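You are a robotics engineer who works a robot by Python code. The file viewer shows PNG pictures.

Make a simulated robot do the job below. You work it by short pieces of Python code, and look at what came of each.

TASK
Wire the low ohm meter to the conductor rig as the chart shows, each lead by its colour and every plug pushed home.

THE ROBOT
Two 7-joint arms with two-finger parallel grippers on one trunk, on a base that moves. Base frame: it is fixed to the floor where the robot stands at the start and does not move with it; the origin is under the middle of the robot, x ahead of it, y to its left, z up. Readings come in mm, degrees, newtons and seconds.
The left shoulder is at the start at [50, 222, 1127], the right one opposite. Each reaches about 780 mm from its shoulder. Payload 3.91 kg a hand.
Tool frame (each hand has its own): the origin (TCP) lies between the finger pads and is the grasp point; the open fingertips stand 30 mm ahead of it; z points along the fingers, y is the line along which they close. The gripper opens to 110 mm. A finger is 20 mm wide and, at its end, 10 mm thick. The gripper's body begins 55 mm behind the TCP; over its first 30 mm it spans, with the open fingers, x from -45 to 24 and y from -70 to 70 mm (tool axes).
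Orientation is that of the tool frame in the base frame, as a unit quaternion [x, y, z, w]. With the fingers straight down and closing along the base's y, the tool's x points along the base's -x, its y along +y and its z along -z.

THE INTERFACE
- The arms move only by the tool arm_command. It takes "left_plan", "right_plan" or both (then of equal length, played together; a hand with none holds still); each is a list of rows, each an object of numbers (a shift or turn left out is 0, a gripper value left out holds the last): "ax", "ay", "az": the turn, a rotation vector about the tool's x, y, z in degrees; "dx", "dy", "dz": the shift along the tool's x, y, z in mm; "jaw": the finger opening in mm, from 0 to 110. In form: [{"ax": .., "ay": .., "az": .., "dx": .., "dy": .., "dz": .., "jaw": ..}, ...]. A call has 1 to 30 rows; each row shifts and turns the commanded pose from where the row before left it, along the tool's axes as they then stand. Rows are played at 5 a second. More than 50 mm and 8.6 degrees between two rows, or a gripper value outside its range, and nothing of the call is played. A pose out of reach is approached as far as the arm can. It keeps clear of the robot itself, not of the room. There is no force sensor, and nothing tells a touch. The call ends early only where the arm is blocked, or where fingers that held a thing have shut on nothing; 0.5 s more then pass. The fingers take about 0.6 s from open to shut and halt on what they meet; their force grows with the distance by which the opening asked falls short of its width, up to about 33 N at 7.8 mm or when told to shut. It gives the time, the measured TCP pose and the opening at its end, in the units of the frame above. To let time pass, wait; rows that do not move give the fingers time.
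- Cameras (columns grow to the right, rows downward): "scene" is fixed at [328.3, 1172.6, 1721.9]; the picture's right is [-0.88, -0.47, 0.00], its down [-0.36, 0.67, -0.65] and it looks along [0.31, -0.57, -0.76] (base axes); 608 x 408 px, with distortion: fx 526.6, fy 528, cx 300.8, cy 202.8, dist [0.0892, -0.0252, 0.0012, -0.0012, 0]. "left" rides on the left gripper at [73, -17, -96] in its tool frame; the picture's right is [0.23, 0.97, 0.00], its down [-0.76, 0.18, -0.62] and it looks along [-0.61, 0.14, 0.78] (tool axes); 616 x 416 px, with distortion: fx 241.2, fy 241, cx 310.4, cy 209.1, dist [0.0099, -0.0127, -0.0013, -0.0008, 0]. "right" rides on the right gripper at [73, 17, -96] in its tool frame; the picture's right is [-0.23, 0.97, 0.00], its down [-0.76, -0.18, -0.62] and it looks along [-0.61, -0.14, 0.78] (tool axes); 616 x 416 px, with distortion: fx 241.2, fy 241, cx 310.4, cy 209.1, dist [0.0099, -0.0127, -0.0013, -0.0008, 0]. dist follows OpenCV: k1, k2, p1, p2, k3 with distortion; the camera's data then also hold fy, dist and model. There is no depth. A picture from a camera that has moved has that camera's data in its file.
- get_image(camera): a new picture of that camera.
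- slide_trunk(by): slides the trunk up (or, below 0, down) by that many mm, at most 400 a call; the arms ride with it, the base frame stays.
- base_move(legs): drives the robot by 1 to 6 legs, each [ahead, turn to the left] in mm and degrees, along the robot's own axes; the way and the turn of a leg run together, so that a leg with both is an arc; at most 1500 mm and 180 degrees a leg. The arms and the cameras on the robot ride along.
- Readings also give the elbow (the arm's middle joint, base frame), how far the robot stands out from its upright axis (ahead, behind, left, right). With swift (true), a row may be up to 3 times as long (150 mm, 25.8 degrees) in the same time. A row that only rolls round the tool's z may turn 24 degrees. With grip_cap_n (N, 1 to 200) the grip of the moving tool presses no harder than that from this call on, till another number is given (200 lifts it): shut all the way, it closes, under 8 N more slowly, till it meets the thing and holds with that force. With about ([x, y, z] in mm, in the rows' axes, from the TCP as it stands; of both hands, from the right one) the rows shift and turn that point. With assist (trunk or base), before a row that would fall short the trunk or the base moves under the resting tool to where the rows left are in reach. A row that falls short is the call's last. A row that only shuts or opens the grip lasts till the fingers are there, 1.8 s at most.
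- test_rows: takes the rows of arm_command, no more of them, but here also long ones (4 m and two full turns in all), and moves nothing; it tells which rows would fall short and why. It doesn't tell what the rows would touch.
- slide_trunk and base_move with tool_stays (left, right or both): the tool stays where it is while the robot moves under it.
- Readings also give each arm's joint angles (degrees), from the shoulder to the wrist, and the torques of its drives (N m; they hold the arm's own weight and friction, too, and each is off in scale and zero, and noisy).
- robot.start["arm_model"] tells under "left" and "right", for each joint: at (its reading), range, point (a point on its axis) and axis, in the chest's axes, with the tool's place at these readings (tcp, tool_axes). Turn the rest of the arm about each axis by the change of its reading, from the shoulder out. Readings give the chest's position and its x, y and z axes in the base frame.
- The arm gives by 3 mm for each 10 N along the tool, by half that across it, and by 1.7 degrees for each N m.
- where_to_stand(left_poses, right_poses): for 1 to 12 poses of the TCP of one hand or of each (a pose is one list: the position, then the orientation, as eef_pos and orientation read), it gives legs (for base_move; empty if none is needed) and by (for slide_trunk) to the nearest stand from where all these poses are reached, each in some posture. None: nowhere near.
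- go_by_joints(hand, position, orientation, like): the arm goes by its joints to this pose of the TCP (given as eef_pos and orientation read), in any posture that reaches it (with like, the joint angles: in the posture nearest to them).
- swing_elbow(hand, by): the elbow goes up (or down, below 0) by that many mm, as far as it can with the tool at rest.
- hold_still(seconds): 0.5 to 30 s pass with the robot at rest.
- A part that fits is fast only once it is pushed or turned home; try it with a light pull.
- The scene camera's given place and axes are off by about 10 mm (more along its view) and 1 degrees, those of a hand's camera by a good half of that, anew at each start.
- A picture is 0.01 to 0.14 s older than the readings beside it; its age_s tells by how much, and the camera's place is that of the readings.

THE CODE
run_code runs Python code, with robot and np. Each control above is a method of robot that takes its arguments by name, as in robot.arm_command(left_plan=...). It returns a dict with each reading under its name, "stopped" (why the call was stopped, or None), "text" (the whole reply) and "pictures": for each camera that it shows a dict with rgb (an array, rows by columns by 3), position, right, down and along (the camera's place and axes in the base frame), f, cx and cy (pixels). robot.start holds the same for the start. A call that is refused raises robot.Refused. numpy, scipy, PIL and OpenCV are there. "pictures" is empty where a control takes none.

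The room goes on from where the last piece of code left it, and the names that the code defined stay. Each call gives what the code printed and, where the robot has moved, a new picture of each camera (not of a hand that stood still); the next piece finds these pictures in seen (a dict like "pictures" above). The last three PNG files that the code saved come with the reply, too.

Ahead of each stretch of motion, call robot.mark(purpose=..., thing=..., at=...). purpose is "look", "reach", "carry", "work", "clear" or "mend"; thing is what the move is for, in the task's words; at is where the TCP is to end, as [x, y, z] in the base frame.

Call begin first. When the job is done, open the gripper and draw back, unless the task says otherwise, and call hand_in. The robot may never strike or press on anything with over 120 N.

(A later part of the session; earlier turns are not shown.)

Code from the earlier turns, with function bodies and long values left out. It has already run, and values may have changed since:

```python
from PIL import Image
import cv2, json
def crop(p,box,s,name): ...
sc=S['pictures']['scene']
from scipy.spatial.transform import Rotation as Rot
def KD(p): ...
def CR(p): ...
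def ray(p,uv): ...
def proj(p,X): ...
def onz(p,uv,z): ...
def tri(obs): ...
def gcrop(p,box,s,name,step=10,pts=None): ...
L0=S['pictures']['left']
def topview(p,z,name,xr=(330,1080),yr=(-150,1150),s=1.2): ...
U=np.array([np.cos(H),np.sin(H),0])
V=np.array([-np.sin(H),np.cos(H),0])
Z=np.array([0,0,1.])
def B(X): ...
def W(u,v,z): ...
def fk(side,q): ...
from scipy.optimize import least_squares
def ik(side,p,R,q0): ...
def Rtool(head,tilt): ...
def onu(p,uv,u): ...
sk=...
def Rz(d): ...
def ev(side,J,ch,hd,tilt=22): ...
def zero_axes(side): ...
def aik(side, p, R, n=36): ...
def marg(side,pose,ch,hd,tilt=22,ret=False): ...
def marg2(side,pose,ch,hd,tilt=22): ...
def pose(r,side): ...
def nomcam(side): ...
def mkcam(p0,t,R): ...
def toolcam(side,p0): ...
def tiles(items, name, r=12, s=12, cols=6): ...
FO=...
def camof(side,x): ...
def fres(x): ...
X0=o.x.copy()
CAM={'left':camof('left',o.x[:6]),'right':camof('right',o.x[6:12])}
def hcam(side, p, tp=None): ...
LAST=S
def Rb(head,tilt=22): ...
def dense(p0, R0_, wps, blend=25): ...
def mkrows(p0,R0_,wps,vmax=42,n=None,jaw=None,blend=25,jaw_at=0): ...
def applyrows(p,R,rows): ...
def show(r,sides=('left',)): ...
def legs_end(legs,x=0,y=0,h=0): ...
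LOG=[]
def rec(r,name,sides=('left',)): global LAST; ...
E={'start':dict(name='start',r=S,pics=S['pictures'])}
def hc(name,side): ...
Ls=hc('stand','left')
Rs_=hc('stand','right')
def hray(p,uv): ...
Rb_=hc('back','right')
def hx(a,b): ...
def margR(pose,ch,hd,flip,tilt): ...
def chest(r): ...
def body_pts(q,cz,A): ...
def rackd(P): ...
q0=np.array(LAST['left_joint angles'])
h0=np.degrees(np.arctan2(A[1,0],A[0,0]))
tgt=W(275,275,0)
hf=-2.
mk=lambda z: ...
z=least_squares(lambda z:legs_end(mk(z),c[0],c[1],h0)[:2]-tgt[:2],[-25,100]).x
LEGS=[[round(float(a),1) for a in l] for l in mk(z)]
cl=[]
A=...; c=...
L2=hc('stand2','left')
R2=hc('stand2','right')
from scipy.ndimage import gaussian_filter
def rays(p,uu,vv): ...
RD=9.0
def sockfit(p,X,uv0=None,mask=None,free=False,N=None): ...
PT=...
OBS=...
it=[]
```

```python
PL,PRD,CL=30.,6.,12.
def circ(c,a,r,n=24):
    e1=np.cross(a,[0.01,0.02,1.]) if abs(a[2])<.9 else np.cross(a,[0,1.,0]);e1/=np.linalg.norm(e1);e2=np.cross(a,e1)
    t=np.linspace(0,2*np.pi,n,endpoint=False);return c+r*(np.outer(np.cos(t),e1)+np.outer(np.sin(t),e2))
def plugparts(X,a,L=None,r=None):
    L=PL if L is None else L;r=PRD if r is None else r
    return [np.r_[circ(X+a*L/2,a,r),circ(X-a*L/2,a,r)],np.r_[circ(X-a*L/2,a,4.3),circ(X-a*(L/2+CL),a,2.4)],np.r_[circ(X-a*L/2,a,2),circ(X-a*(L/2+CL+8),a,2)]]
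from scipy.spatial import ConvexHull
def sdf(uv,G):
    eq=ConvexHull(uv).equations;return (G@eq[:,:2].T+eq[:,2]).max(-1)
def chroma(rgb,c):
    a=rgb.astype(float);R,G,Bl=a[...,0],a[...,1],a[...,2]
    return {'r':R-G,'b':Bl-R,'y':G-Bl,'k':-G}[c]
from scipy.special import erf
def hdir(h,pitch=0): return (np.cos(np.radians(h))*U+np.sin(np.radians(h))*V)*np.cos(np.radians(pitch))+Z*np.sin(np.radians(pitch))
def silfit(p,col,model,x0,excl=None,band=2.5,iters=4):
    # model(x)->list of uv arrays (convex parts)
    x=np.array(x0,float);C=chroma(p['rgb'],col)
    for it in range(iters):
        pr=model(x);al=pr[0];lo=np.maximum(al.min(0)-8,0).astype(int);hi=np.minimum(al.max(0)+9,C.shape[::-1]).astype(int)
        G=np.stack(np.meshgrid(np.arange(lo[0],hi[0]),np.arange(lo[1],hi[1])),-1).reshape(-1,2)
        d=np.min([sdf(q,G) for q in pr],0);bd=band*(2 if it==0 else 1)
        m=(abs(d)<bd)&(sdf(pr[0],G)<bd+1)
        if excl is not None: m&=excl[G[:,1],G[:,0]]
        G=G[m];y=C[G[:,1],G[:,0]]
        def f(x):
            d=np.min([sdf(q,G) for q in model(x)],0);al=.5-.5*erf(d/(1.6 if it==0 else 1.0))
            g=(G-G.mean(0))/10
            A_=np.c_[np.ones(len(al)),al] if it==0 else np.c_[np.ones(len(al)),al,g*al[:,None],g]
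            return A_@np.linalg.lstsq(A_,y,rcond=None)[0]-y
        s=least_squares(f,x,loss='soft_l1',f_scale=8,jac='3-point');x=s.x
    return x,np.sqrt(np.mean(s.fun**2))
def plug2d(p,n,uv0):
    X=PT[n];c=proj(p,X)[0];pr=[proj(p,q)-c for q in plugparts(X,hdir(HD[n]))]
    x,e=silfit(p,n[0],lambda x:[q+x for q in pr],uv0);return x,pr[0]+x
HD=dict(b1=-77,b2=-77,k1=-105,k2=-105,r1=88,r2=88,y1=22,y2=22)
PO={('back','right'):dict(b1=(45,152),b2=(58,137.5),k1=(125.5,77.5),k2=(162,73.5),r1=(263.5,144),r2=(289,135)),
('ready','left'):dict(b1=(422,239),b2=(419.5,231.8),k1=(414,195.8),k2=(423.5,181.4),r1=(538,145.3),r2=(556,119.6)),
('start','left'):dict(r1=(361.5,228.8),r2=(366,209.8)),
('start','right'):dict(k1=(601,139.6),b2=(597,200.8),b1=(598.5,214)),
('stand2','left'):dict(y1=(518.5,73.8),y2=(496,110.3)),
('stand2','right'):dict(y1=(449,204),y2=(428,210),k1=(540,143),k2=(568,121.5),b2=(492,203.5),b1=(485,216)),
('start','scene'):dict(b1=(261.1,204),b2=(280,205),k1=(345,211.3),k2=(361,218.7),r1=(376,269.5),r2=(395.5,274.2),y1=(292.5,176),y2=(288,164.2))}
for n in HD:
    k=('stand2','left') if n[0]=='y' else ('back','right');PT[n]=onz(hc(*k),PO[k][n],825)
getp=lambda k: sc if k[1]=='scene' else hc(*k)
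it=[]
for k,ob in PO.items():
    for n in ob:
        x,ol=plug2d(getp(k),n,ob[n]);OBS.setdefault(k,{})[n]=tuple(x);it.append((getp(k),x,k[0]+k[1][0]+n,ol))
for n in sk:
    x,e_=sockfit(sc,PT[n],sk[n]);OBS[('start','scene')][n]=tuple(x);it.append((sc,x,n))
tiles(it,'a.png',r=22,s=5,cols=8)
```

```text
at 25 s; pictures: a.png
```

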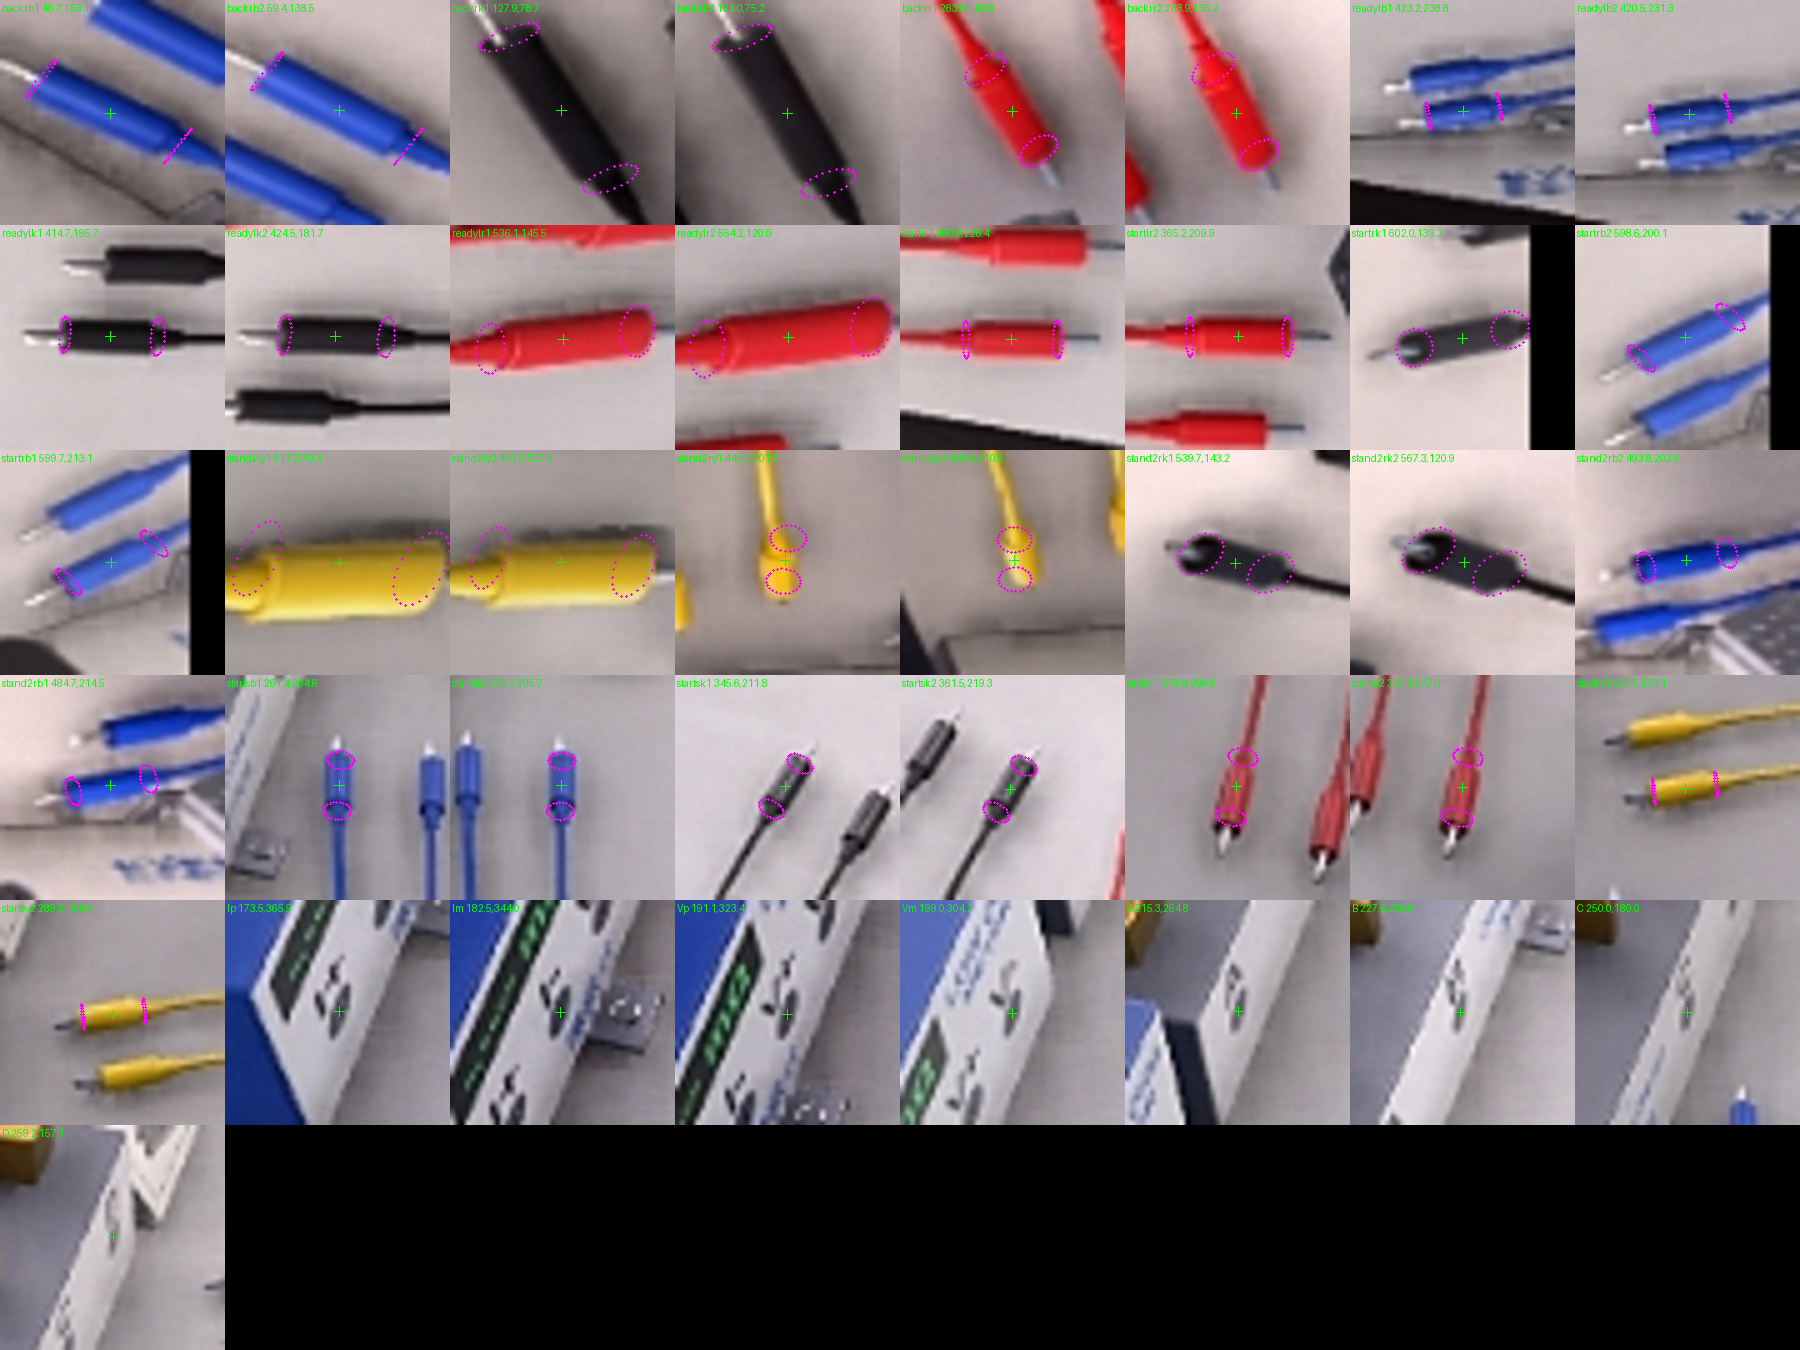

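```python
def plug3d(p,n,X0_,h0,z,free=False,excl=None):
    def model(x): return [proj(p,q) for q in plugparts(np.array([x[0],x[1],z]),hdir(x[2]),*(x[3:5] if free else ()))]
    x,e=silfit(p,n[0],model,[X0_[0],X0_[1],h0]+([26,5.8] if free else []),excl=excl);return x,e,model(x)[0]
HD.update(y1=15,y2=15)
for k,ns in ((('stand2','left'),('y1','y2')),(('back','right'),('b1','b2','k1','k2')),(('ready','left'),('r1','r2'))):
    for n in ns:
        p=getp(k);x,e_,ol=plug3d(p,n,onz(p,PO[k][n],825),HD[n],825,True);print(n,x,e_);HD[n]=x[2];PT[n]=np.r_[x[:2],825]
```

```text
y1 [748.6  413.86  28.91  27.78   5.63] 7.236809968612319
y2 [775.94 385.01  29.07  27.52   5.46] 8.04582724917424
b1 [767.73 526.86 -73.44  26.23   5.6 ] 6.978140256004814
b2 [729.4  509.25 -75.02  26.54   5.61] 7.780285065895241
k1 [ 590.3   455.35 -105.26   26.86    5.61] 12.711655830424636
k2 [ 551.04  457.75 -105.12   26.95    5.54] 10.252701350884237
r1 [472.07 560.75  86.81  27.03   5.6 ] 6.033723607573375
r2 [433.95 552.95  86.8   26.95   5.67] 5.717786862870615
at 25 s; pictures: none, as the robot has not moved
```

```python
PL,PRD=27.,5.6
for k,ob in PO.items():
    for n in ob:
        x,ol=plug2d(getp(k),n,ob[n]);OBS[k][n]=tuple(x)
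SOCK=['A','B','C','D','Vm','Vp','Im','Ip']
def toolpose(k):
    e=E[k[0]];p1,R1=pose(e['r'],k[1]);p=e['pics'][k[1]];t0,Rn=nomcam(k[1]);R2=CR(p)@Rn.T;p2=p['position']-R2@t0
    return (p1+p2)/2,Rot.from_matrix([R1,R2]).mean().as_matrix()
def fproj(p,t,R,X):
    c=(X-t)@R;x=c[:,0]/c[:,2];y=c[:,1]/c[:,2];k1,k2,p1,p2,_=p['dist'];r2=x*x+y*y;g=1+k1*r2+k2*r2*r2
    return np.c_[(x*g+2*p1*x*y+p2*(r2+2*x*x))*p['f']+p['cx'],(y*g+p1*(r2+2*y*y)+2*p2*x*y)*p['fy']+p['cy']]
rv=lambda a:Rot.from_rotvec(np.radians(a)).as_matrix()
TP={};EXTRA=[]
def BA(verbose=True):
    global X0,SCN,ZP,COV
    ks=[k for k in OBS if k[1]!='scene'];ns=sorted({n for k in OBS for n in OBS[k]});tp={k:toolpose(k) for k in ks}
    i0=23+6*len(ks);pl=[i for i,n in enumerate(ns) if n[:2] in HD];sr=[ns.index(n) for n in SOCK]
    def f(x,det=False):
        r=[fres(x[:17])];P=x[i0:].reshape(-1,3);cm={'left':camof('left',x[:6]),'right':camof('right',x[6:12])};D={}
        for k in OBS:
            X=P[[ns.index(n) for n in OBS[k]]];uv=np.array(list(OBS[k].values()))
            if k[1]=='scene': t=sc['position']+x[17:20];R=rv(x[20:23])@CR(sc);p=sc
            else:
                d=x[23+6*ks.index(k):][:6];Rt=rv(d[3:])@tp[k][1];t=tp[k][0]+d[:3]+Rt@cm[k[1]][0];R=Rt@cm[k[1]][1];p=L0;r.append(d/[.7,.7,.7,.12,.12,.12]);TP[k]=(tp[k][0]+d[:3],Rt)
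            e=fproj(p,t,R,X)-uv;D[k]=e;r.append((e/np.array([.15 if n in SOCK and k[1]!='scene' else .3 for n in OBS[k]])[:,None]).ravel())
        r.append(x[17:23]/[20,20,20,1,1,1]);r.append((P[pl,2]-P[pl,2].mean())/.15)
        for g in (sr[:4],sr[4:]):
            Q=P[g]-P[g].mean(0);r.append(Q[:,2]/.05);d=Q[0]-Q[3];d/=np.linalg.norm(d);r.append(np.cross(Q,d)[:,2]/.05)
        for g in EXTRA:r.append(g(x,cm))
        return D if det else np.concatenate(r)
    s=least_squares(f,np.r_[X0,np.zeros(6+6*len(ks)),np.array([PT[n] for n in ns]).ravel()],loss='soft_l1',f_scale=2,x_scale='jac');x=s.x
    D=f(x,True);sd=np.sqrt(np.diag(np.linalg.inv(s.jac.T@s.jac)));X0=x[:17].copy()
    CAM['left']=camof('left',x[:6]);CAM['right']=camof('right',x[6:12]);SCN=(sc['position']+x[17:20],rv(x[20:23])@CR(sc))
    for i,n in enumerate(ns):
        PT[n]=x[i0+3*i:][:3]
        if verbose or n in SOCK:print(n,B(PT[n]),sd[i0+3*i:][:3])
    print('cam',X0[:6],sd[:6],CAM['left'][0],'cost',round(2*s.cost),len(s.fun)-len(x))
    for j,k in enumerate(ks):
        if verbose or j>=len(ks)-3:print(k,x[23+6*j:][:6],'max px',abs(D[k]).max().round(2))
    if verbose:print('scene',x[17:23],abs(D[('start','scene')]).max())
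BA()
for k in OBS:
    if k[1]!='scene':
        e=E[k[0]];pp,RR=pose(e['r'],k[1]);p=e['pics'][k[1]];print(k,RR.T@(p['position']-pp),np.degrees(Rot.from_matrix(nomcam(k[1])[1].T@RR.T@CR(p)).as_rotvec()))
```

```text
A [914.29 509.64 856.05] [1.1  1.   0.73]
B [914.32 434.27 856.06] [1.07 0.84 0.73]
C [914.36 272.28 856.06] [1.1  0.79 0.74]
D [914.38 196.69 856.06] [1.16 0.69 0.73]
Im [913.93 679.93 855.81] [1.13 1.32 0.78]
Ip [913.89 719.92 855.81] [1.2  1.35 0.78]
Vm [914.   599.75 855.82] [1.08 1.14 0.78]
Vp [913.96 639.87 855.82] [1.09 1.22 0.78]
b1 [879.74 309.97 822.9 ] [1.11 0.72 0.78]
b2 [838.03 302.48 822.85] [1.03 0.68 0.78]
k1 [689.89 285.48 822.68] [0.76 0.55 0.78]
k2 [651.99 297.99 822.74] [0.71 0.54 0.78]
r1 [602.92 422.37 822.9 ] [0.64 0.72 0.78]
r2 [563.85 424.79 822.88] [0.58 0.71 0.78]
y1 [830.9  207.44 822.85] [0.98 0.63 0.79]
y2 [849.98 172.29 822.82] [1.08 0.64 0.78]
cam [-0.92  5.18 -9.6  -0.31  0.46  0.25] [0.19 0.24 0.2  0.09 0.07 0.05] [  74.67  -18.33 -106.73] cost 73 129
('stand2', 'left') [-0.37  0.34 -0.18 -0.    0.04  0.09] max px 0.1
('stand2', 'right') [-0.75 -0.23  0.07  0.02  0.18 -0.03] max px 0.53
('stand', 'right') [ 0.16  0.06 -0.08  0.   -0.   -0.02] max px 0.07
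('stand', 'left') [-0.01 -0.07  0.2  -0.   -0.08 -0.03] max px 0.06
('back', 'right') [ 1.24 -0.95 -0.32 -0.02 -0.01  0.19] max px 0.33
('back', 'left') [-0.21 -0.03 -0.13 -0.02  0.07  0.  ] max px 0.12
('ready', 'left') [ 0.05  0.6   0.09 -0.01 -0.15  0.05] max px 0.23
('start', 'left') [ 0.24 -0.05  0.16  0.01 -0.04 -0.01] max px 0.09
('start', 'right') [-0.13  0.21  0.19  0.05  0.07 -0.06] max px 0.41
scene [-5.75  5.27 -5.36 -0.71 -0.28 -0.24] 0.8288082403921351
('stand2', 'left') [ 74.45 -16.81 -93.46] [-0.14  0.13  0.01]
('stand2', 'right') [ 72.99  15.12 -96.77] [0.13 0.12 0.13]
('stand', 'right') [ 72.03  16.84 -95.61] [ 0.04  0.04 -0.03]
('stand', 'left') [ 72.75 -15.62 -93.97] [0.14 0.07 0.07]
('back', 'right') [ 73.61  19.09 -95.92] [-0.06 -0.06  0.03]
('back', 'left') [ 72.61 -16.37 -93.18] [ 0.06  0.19 -0.04]
('ready', 'left') [ 74.87 -15.47 -94.37] [-0.08  0.04  0.1 ]
('start', 'left') [ 72.27 -16.64 -93.9 ] [-0.01  0.09 -0.12]
('start', 'right') [ 75.4  16.5 -95.1] [ 0.01  0.05 -0.03]
at 25 s; pictures: none, as the robot has not moved
```

```python
def cam(k):
    if k[1]=='scene': return mkcam(E[k[0]]['pics']['scene'],*SCN)
    return hcam(k[1],E[k[0]]['pics'][k[1]],TP[k] if k in TP else toolpose(k))
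scc=cam(('start','scene'));Rs_=cam(('stand','right'));L2=cam(('stand2','left'));Rb_=cam(('back','right'))
print('rig top',B(onu(Rs_,(128.5,210.7),914.2)),B(onu(L2,(550,187),914.2)),B(onu(L2,(615,155.5),914.2)),'bottom',B(onu(Rs_,(146.5,173.5),914.2)),B(onu(L2,(524.7,134.7),914.2)))
print('meter top',B(onu(Rs_,(131.5,249),914)),B(onu(Rs_,(160,182.5),914)))
print('clamp B',B(tri([(scc,(206.7,210.3)),(Rb_,(71,266))])[0]),'clamp A',B(tri([(scc,(192.5,240)),(Rs_,(72.5,225.5))])[0]))
print('clamp C',B(onz(scc,(235.5,156),918)),B(onz(scc,(236,166),891)),'tab',B(onz(scc,(250,215),820)),B(onz(scc,(248,222.5),820)))
tc=toolcam('left',L0)
for uv in ((141,213),(478,265),(96,265),(512,316),(300,235)):
    o,d=ray(tc,uv);print(o+d*(22.5-o[0])/d[0])
tc=toolcam('right',L0)
for uv in ((76,310),(577,243),(11,398)):
    o,d=ray(tc,uv);print(o+d*(22.5-o[0])/d[0])
k=('stand','right');p,R=TP[k]
gcrop(E['stand']['pics']['scene'],(335,130,440,250),10,'a.png',pts=proj(scc,[p+R@[x,y,z] for x in(-23,) for y in(-60,60) for z in(-55,-70,-100)]+[p+R@[-45,y,z] for y in(-15,15) for z in (-80,-115)]+[p+R@[-9.4,y,30] for y in(-17,17)]))
```

```text
rig top [914.2  542.69 893.17] [914.2  163.35 894.61] [914.2  214.63 892.58] bottom [914.2  542.23 821.52] [914.2  163.64 820.02]
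meter top [914.   566.61 940.76] [914.   566.16 820.22]
clamp B [950.34 433.41 925.34] clamp A [950.22 510.07 925.78]
clamp C [944.8 266.5 918. ] [945.04 270.26 891.  ] tab [895.97 343.31 820.  ] [894.04 364.91 820.  ]
[ 22.5  -53.61 -55.02]
[ 22.5   53.83 -54.57]
[ 22.5  -53.91 -72.92]
[ 22.5   53.72 -72.84]
[ 22.5   -8.9  -53.71]
[ 22.5  -53.56 -54.35]
[ 22.5   53.75 -54.62]
[ 22.5  -53.55 -72.94]
at 25 s; pictures: a.png
```

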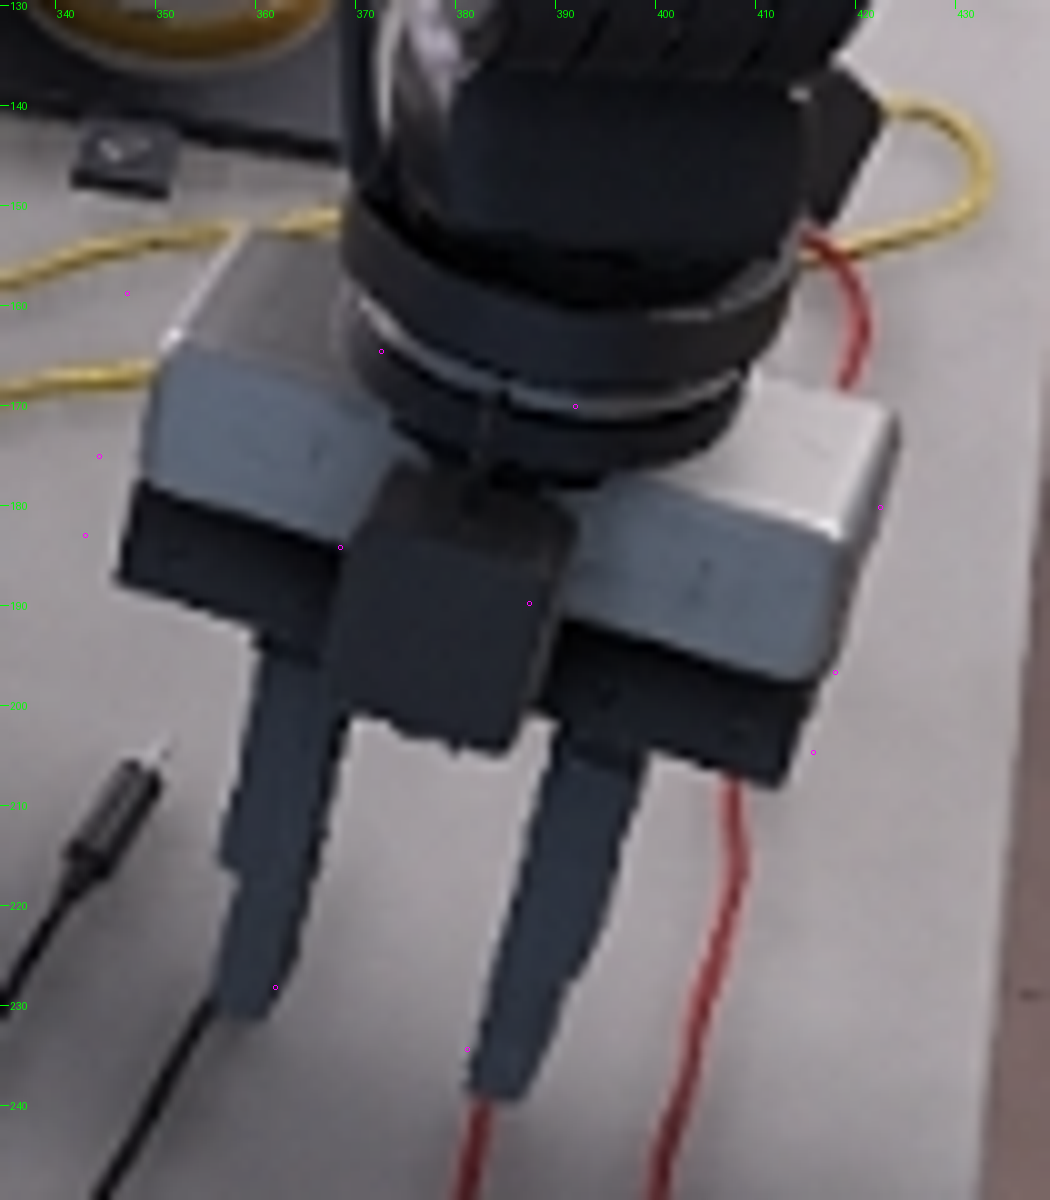

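```python
cz=np.array(LAST['chest position']);chb=B(cz)
for t in (16,22):
    print(t,{n:int(margR((*B(PT[n])-[16*(n in SOCK),0,0],HD.get(n,0)),chb,-17.2,n in('r1','r2','A','Ip'),t)) for n in list(HD)+SOCK})
ZT=817.2
def Rg(head,tilt=16,roll=0,flip=False):
    R=Rot.from_rotvec(hdir(head)*np.radians(roll)).as_matrix()@Rb(head,tilt)
    return R@Rz(180) if flip else R
def grasp_pose(n,tilt=16,roll=0,back=2.5,clear=1.2,jaw=26,flip=False):
    R=Rg(HD[n],tilt,roll,flip);a=hdir(HD[n]);up=np.cross(a,R[:,1]);up*=np.sign(up[2])
    p=PT[n]-a*back-30*R[:,2]
    low=min((p+R@[x,y,30])[2] for x in(-10,10) for y in(-jaw/2-6,jaw/2+6))
    return p+up*(ZT+clear-low),R
def cur(): 
    k=(LOG[-1]['name'],'left');return TP[k] if k in TP else toolpose(k)
def go(name,wps,purpose,thing,jaw=None,vmax=42,blend=25,extra=None,pre=None,jaw_at=0,start=None):
    global GOAL
    p,R=cur() if start is None else start
    rows=(pre or [])+mkrows(p,R,wps,vmax=vmax,jaw=jaw,blend=blend,jaw_at=jaw_at)+(extra or [])
    t=robot.test_rows(left_plan=rows)['text']
    if not t.startswith('every'): raise RuntimeError(t)
    robot.mark(purpose=purpose,thing=thing,at=[round(float(a),1) for a in wps[-1][0]])
    r=robot.arm_command(left_plan=rows);GOAL=wps[-1];print(len(rows),'rows; goal',B(wps[-1][0]));e=rec(r,name);e['goal']=GOAL;e['rows']=rows;return e
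pg,Rgq=grasp_pose('b1',roll=3)
print(B(pg),[B(pg+Rgq@[x,54,-55]) for x in(23,-23)])
go('b1pre',[(pg+[0,0,75]-25*U-20*V,Rgq),(pg+[0,0,28],Rgq)],'reach','blue lead plug',jaw=26,blend=45);
```

```text
16 {'b1': 48, 'b2': 50, 'k1': 34, 'k2': 25, 'r1': 11, 'r2': 4, 'y1': 35, 'y2': 29, 'A': 35, 'B': 45, 'C': 41, 'D': 33, 'Vm': 50, 'Vp': 46, 'Im': 46, 'Ip': 37}
22 {'b1': 51, 'b2': 54, 'k1': 34, 'k2': 25, 'r1': 14, 'r2': 7, 'y1': 35, 'y2': 28, 'A': 40, 'B': 48, 'C': 43, 'D': 39, 'Vm': 52, 'Vp': 52, 'Im': 53, 'Ip': 36}
[875.26 319.87 850.95] [array([914.  , 370.27, 900.24]), array([925.96, 327.7 , 912.9 ])]
10 rows; goal [875.26 319.87 878.95]
t 27.5 stopped None base [195.6, 340.5, -2.0] chest [195.8, 337.4, 1127.6]
left uvz [874.78 318.65 879.  ] head -73.51 tilt 15.85 roll 2.98 jaw 26.1 q [66.1, 39.8, -63.6, 78.9, 73.5, -80.6, -23.1] tq [11.69, 1.69, 4.42, 2.31, -0.02, 0.2, 0.05] elb [ 656.37  578.43 1037.8 ]
at 28 s; pictures: scene, left
```

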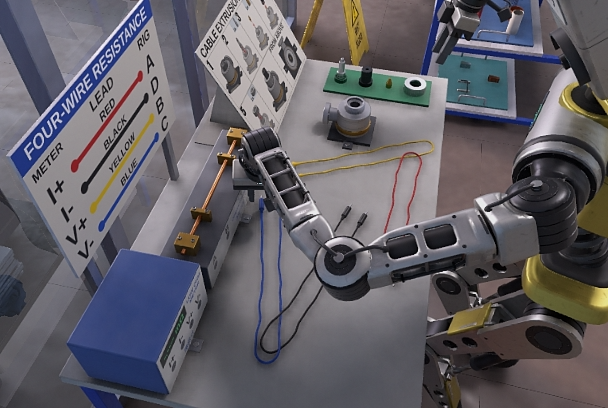

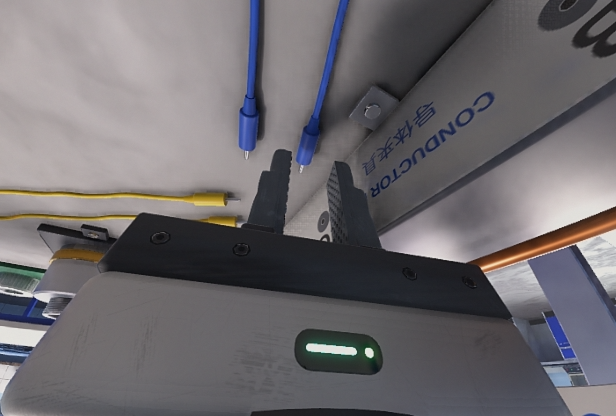

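```python
GG=np.stack(np.meshgrid(np.arange(616),np.arange(416)),-1).astype(float)
def gmask(w,mg=1.5):
    tc=toolcam('left',L0);m=np.ones((416,616),bool)
    for s in(-1,1):
        m&=sdf(proj(tc,[[x*hx_,s*(w/2+y),z] for x in(-1,1) for y,z,hx_ in((0,30,9.5),(7,30,9.5),(10.5,24,9.8),(11,0,10.5),(0,0,10.3))]),GG)>mg
        m&=sdf(proj(tc,[[x*hx_,s*(w/2+y),z] for x in(-1,1) for y,z,hx_ in((0,6,10.2),(15,6,10.5),(17,-55,12),(0,-55,11.5))]),GG)>mg
    m&=sdf(proj(tc,[[22.5,y,z] for y in(-56,56) for z in(-54,-100)]),GG)>mg
    return m
def plug2d(p,n,uv0,excl=None):
    X=PT[n];c=proj(p,X)[0];pr=[proj(p,q)-c for q in plugparts(X,hdir(HD[n]))]
    x,e=silfit(p,n[0],lambda x:[q+x for q in pr],c if uv0 is None else uv0,excl=excl);return x,pr[0]+x
def observe(name,ns,png='a.png',ba=True):
    k=(name,'left');p=cam(k);m=gmask(E[name]['r']['left_gripper_width']);it=[];OBS[k]={}
    for n in ns:
        pr=proj(p,PT[n])[0]
        if n in SOCK:
            x,e_=sockfit(p,PT[n],mask=m);ol=proj(p,circ(PT[n],U,RD))+x-pr
        else: x,ol=plug2d(p,n,None,m)
        OBS[k][n]=tuple(x);it.append((p,x,n,ol));print(n,'px off',x-pr)
    tiles(it,png,r=24,s=8,cols=4)
    if ba:BA(False)
observe('b1pre',['b1','b2','y1','C'])
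p=cam(('b1pre','left'))
for n in('b1','b2'): print(B(PT[n]),plug3d(p,n,PT[n],HD[n],PT[n][2],True)[:2],PT[n])
tc=toolcam('left',p)
gcrop(p,(215,85,385,250),9,'b.png',pts=list(proj(tc,[[x,y,30] for x in(9.44,-9.44) for y in(-13,13)]))+list(proj(p,[W(914.2,v,z) for v in (260,300,330) for z in(817.2,820)])))
im=p['rgb'].copy();im[~gmask(26)]//=2;Image.fromarray(im).resize((1232,832)).save('c.png')
```

```text
b1 px off [-2.84  2.02]
b2 px off [-1.76  2.48]
y1 px off [-2.03 -0.02]
C px off [-1.29  0.48]
A [914.66 508.88 856.11] [0.82 0.8  0.58]
B [914.49 433.47 856.13] [0.76 0.67 0.58]
C [914.11 272.23 856.12] [0.74 0.59 0.58]
D [913.92 196.47 856.12] [0.79 0.6  0.58]
Im [914.56 679.23 855.85] [0.92 1.05 0.65]
Ip [914.61 719.24 855.85] [1.01 1.08 0.65]
Vm [914.47 599.01 855.85] [0.85 0.91 0.65]
Vp [914.51 639.15 855.85] [0.87 0.98 0.65]
cam [-0.87  5.11 -9.66 -0.34  0.43  0.25] [0.18 0.23 0.2  0.09 0.07 0.05] [  74.77  -18.3  -106.74] cost 87 137
('start', 'left') [ 0.37 -0.28  0.14 -0.02 -0.05 -0.04] max px 0.13
('start', 'right') [-0.17  0.2   0.2   0.05  0.08 -0.07] max px 0.45
('b1pre', 'left') [-0.01  1.1  -0.05 -0.04 -0.02  0.06] max px 0.46
[878.92 308.96 823.44] (array([769.16, 525.7 , -74.38,  26.96,   5.8 ]), np.float64(7.142807610443962)) [769.   525.91 823.44]
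[837.73 301.59 823.35] (array([731.68, 507.46, -75.61,  25.78,   5.87]), np.float64(7.49929946115878)) [731.13 508.14 823.35]
at 28 s; pictures: a.png, b.png, c.png
```

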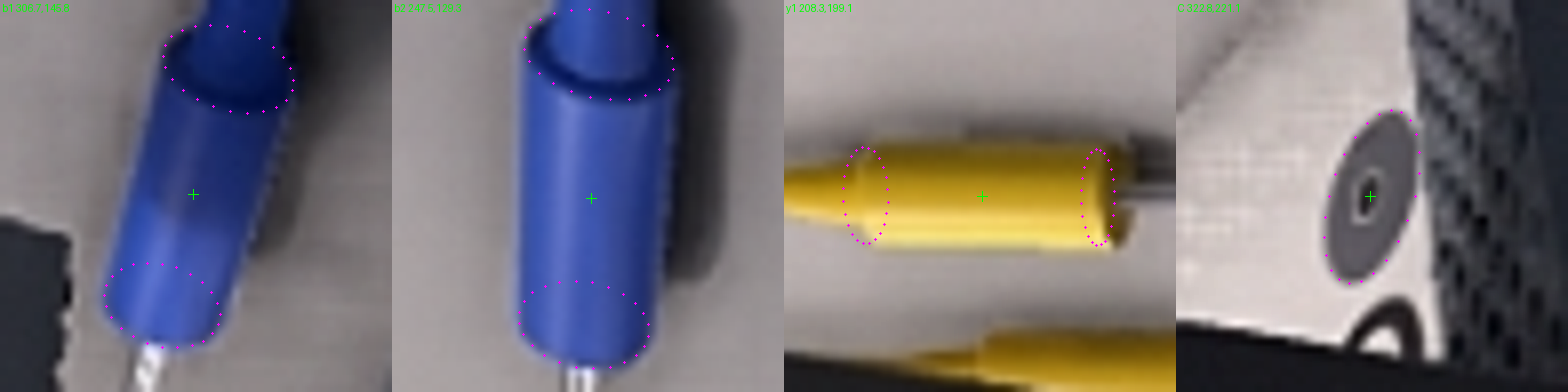

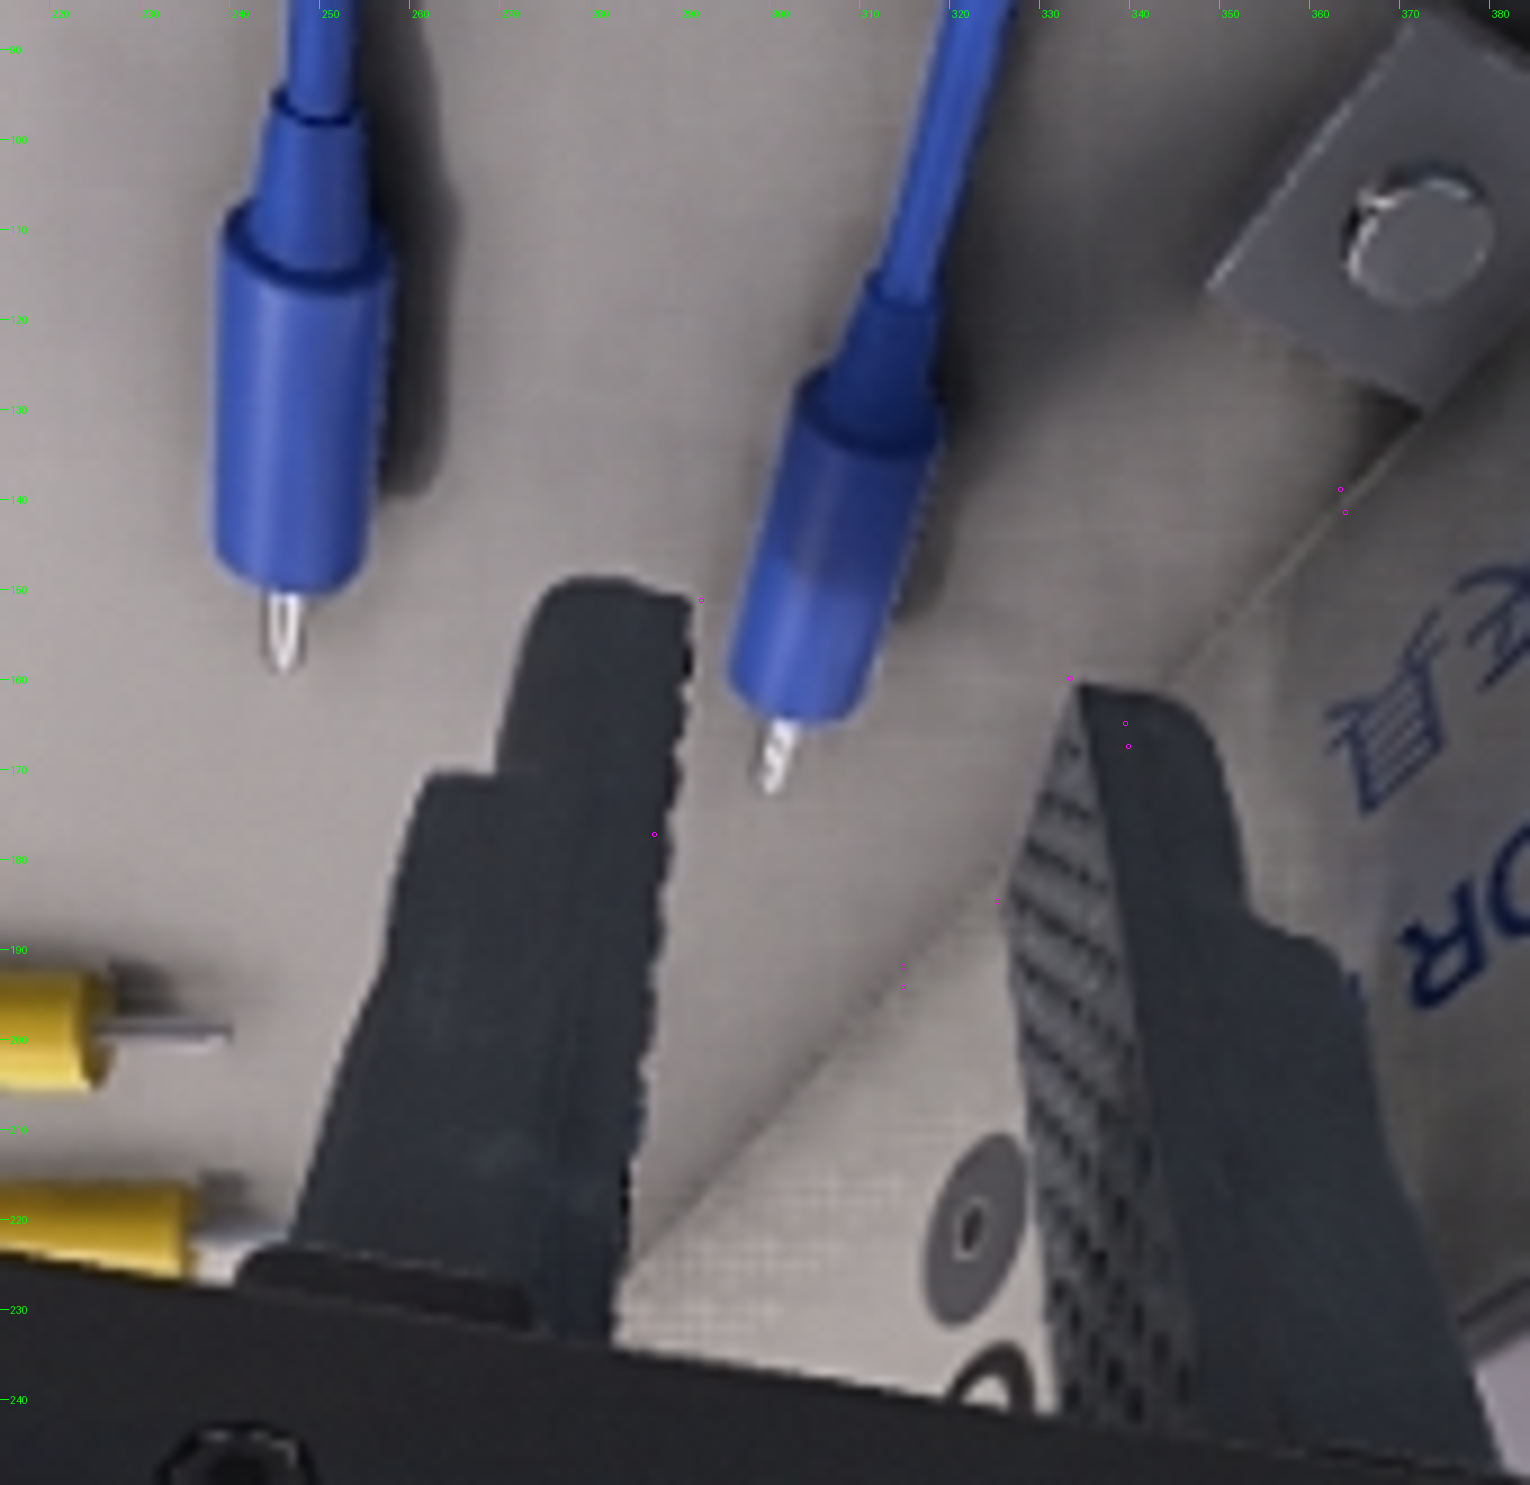

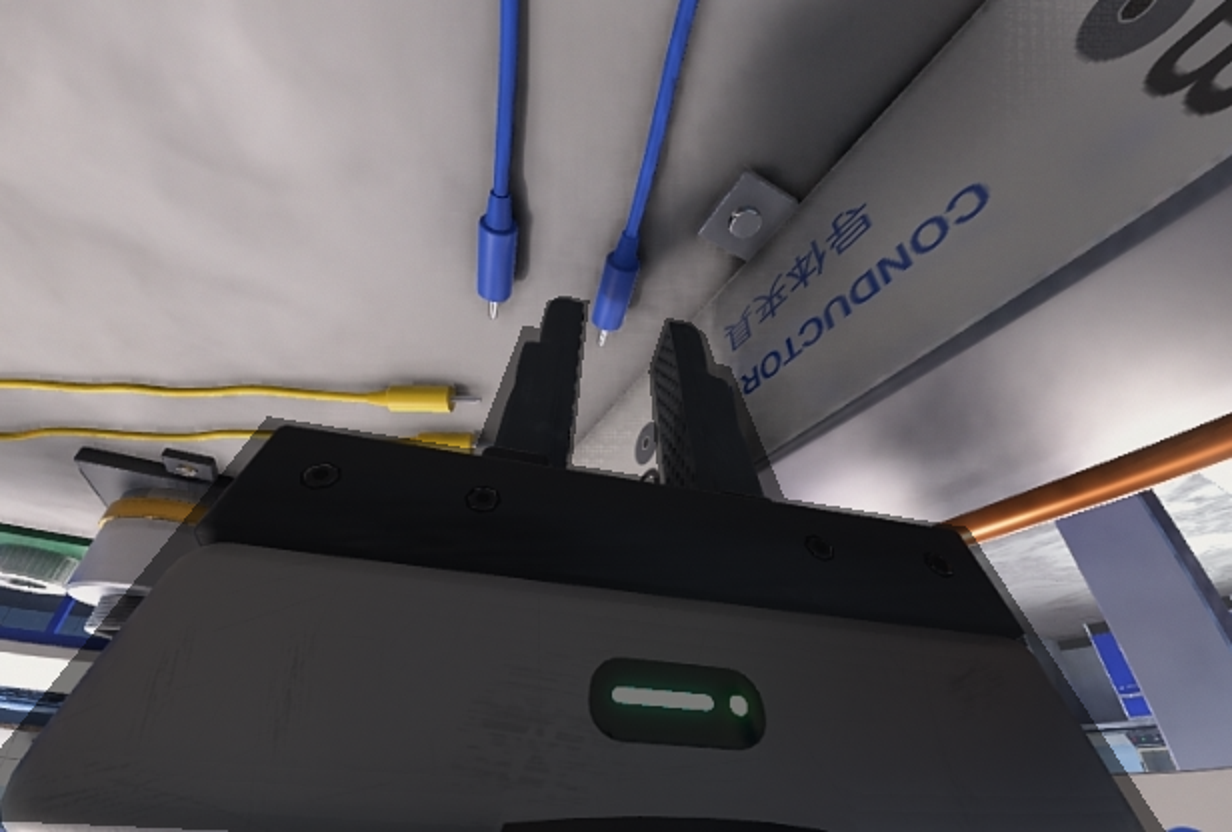

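```python
def fres(x):
    hw,y1,y2,sx,sz=x[12:17];r=[];w=55.35
    P=np.array([[hw,-w,30],[-hw,-w,30],[hw,w,30],[-hw,w,30],[sx,-y2,sz],[sx,-y1,sz],[sx,y1,sz],[sx,y2,sz]])
    for i,s in enumerate(('left','right')):
        c=x[6*i:6*i+6];r+=list((fproj(L0,*camof(s,c),P)-FO[s]).ravel()/0.3)+list(c/[4,4,12,.5,.5,.5])
    r+=list((fproj(L0,*camof('left',x[:6]),np.array([[hw,-13.45,30],[hw,13.45,30]]))-[(291.5,151.0),(333.9,160.3)]).ravel()/.3)
    return np.array(r)
PRD=5.75
BA(False);print(X0[12:],fres(X0)[-4:],B(PT['b1']))
HD['b1']=-74.2;ZT=PT['b1'][2]-5.75
pg,Rgq=grasp_pose('b1',roll=2.5,clear=1.0)
print('ZT',ZT,B(pg),B(cur()[0]),'plug in tool',Rgq.T@(PT['b1']-pg))
```

```text
A [914.26 509.02 856.85] [0.81 0.76 0.57]
B [914.11 433.61 856.86] [0.74 0.64 0.57]
C [913.79 272.48 856.85] [0.73 0.56 0.57]
D [913.62 196.73 856.86] [0.77 0.57 0.57]
Im [914.11 679.39 856.64] [0.91 1.01 0.65]
Ip [914.15 719.39 856.64] [1.   1.05 0.65]
Vm [914.04 599.15 856.65] [0.84 0.87 0.64]
Vp [914.07 639.3  856.64] [0.86 0.94 0.64]
cam [ -0.86   5.21 -10.7   -0.36   0.44   0.25] [0.17 0.23 0.2  0.09 0.06 0.05] [  75.32  -18.43 -107.62] cost 83 141
('start', 'left') [ 0.3  -0.29  0.09 -0.02 -0.04 -0.04] max px 0.13
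('start', 'right') [-0.18  0.16  0.14  0.03  0.09 -0.07] max px 0.45
('b1pre', 'left') [ 0.06  0.72 -0.02 -0.04 -0.02  0.06] max px 0.4
[  9.49  25.02  45.65  22.84 -63.31] [ 1.07  0.38  0.03 -0.88] [878.6  309.16 824.1 ]
ZT 818.3533714345269 [874.5  319.19 851.75] [875.34 320.19 878.55] plug in tool [-2.72  0.   29.57]
at 28 s; pictures: none, as the robot has not moved
```

```python
e=go('b1grip',[(pg,Rgq)],'reach','blue lead plug',vmax=14,extra=[{},{'jaw':0}])
tc=toolcam('left',e['pics']['left'])
gcrop(e['pics']['left'],(260,110,370,220),12,'a.png')
```

```text
5 rows; goal [874.5  319.19 851.75]
t 28.9 stopped None base [195.6, 340.5, -2.0] chest [195.4, 339.2, 1126.8]
left uvz [873.97 318.35 853.9 ] head -74.43 tilt 16.29 roll 2.30 jaw 10.5 q [64.1, 39.4, -65.3, 76.9, 73.8, -76.8, -25.4] tq [12.5, 0.98, 4.01, 1.79, 0.05, 0.16, 0.03] elb [ 652.93  574.07 1031.7 ]
at 29 s; pictures: scene, left, a.png
```

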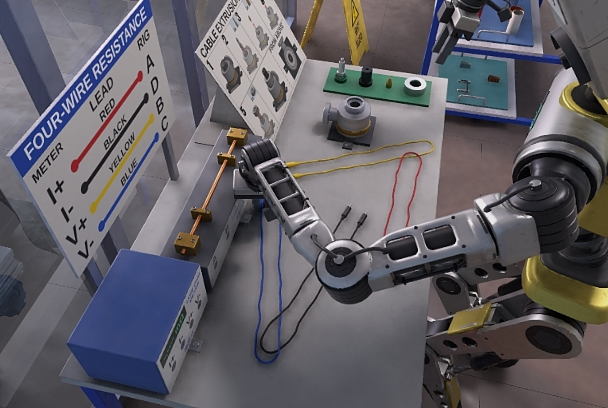

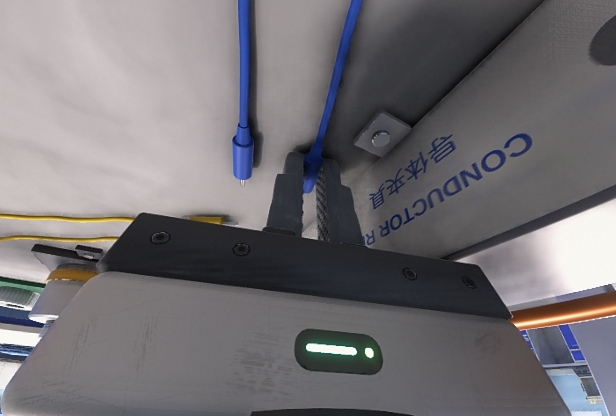

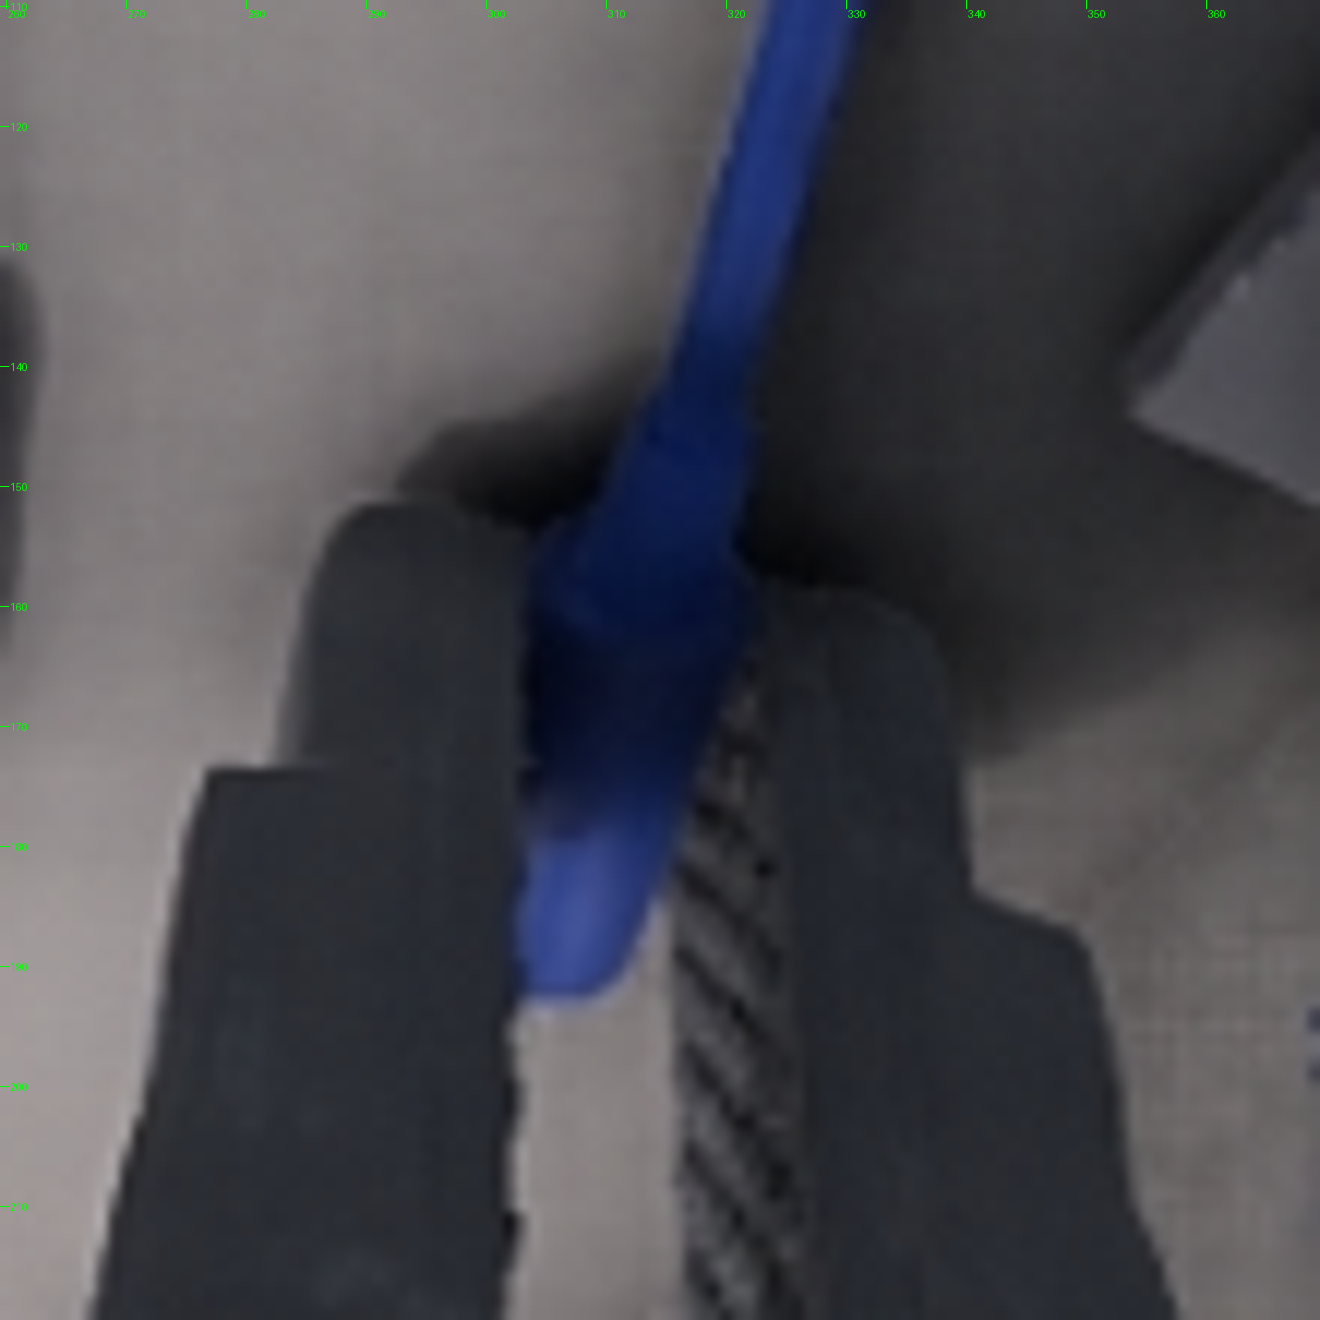

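```python
observe('b1grip',['b2'])
def gam(p,g=0.55):
    q=dict(p);q['rgb']=(255*(p['rgb']/255.)**g).astype(np.uint8);return q
def inhand_overlay(name,X,a,png='b.png',box=(285,125,345,210),s=16):
    p=E[name]['pics']['left'];tc=toolcam('left',p)
    pts=np.r_[circ(X+a*PL/2,a,PRD,36),circ(X-a*PL/2,a,PRD,36),circ(X-a*(PL/2+CL),a,2.8),[X+a*(PL/2+t) for t in (5,10,15)]]
    gcrop(gam(p),box,s,png,pts=proj(tc,pts))
p,R=cur();print(B(p));X=R.T@(PT['b1']-p);a=R.T@hdir(HD['b1']);print(X,a)
inhand_overlay('b1grip',X,a)
pc=cam(('b1grip','left'));a2=hdir(HD['b2']);X2=PT['b2']
gcrop(gam(pc),(215,110,275,195),16,'c.png',pts=proj(pc,np.r_[circ(X2+a2*PL/2,a2,PRD,36),circ(X2-a2*PL/2,a2,PRD,36),circ(X2-a2*(PL/2+CL),a2,2.8),[X2+a2*(PL/2+t) for t in (5,10,15)]]))
```

```text
b2 px off [-2.11  2.88]
A [913.95 508.55 857.31] [0.75 0.7  0.54]
B [913.76 433.22 857.33] [0.67 0.58 0.54]
C [913.32 272.24 857.32] [0.62 0.52 0.54]
D [913.1  196.54 857.32] [0.66 0.55 0.54]
Im [913.93 678.8  857.08] [0.87 0.94 0.62]
Ip [913.99 718.8  857.08] [0.97 0.97 0.62]
Vm [913.8  598.62 857.08] [0.8  0.8  0.62]
Vp [913.86 638.74 857.08] [0.82 0.87 0.62]
cam [ -0.79   5.16 -10.72  -0.38   0.41   0.25] [0.17 0.23 0.2  0.09 0.06 0.05] [  75.39  -18.37 -107.6 ] cost 88 143
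('start', 'right') [-0.19  0.18  0.16  0.03  0.09 -0.07] max px 0.49
('b1pre', 'left') [-0.13  0.22  0.27 -0.05 -0.01  0.07] max px 0.38
('b1grip', 'left') [-0.01  1.   -0.95  0.02 -0.01 -0.01] max px 0.11
[874.5  319.16 851.54]
[-2.89 -0.36 28.89] [-0.96  0.    0.28]
at 29 s; pictures: a.png, b.png, c.png
```

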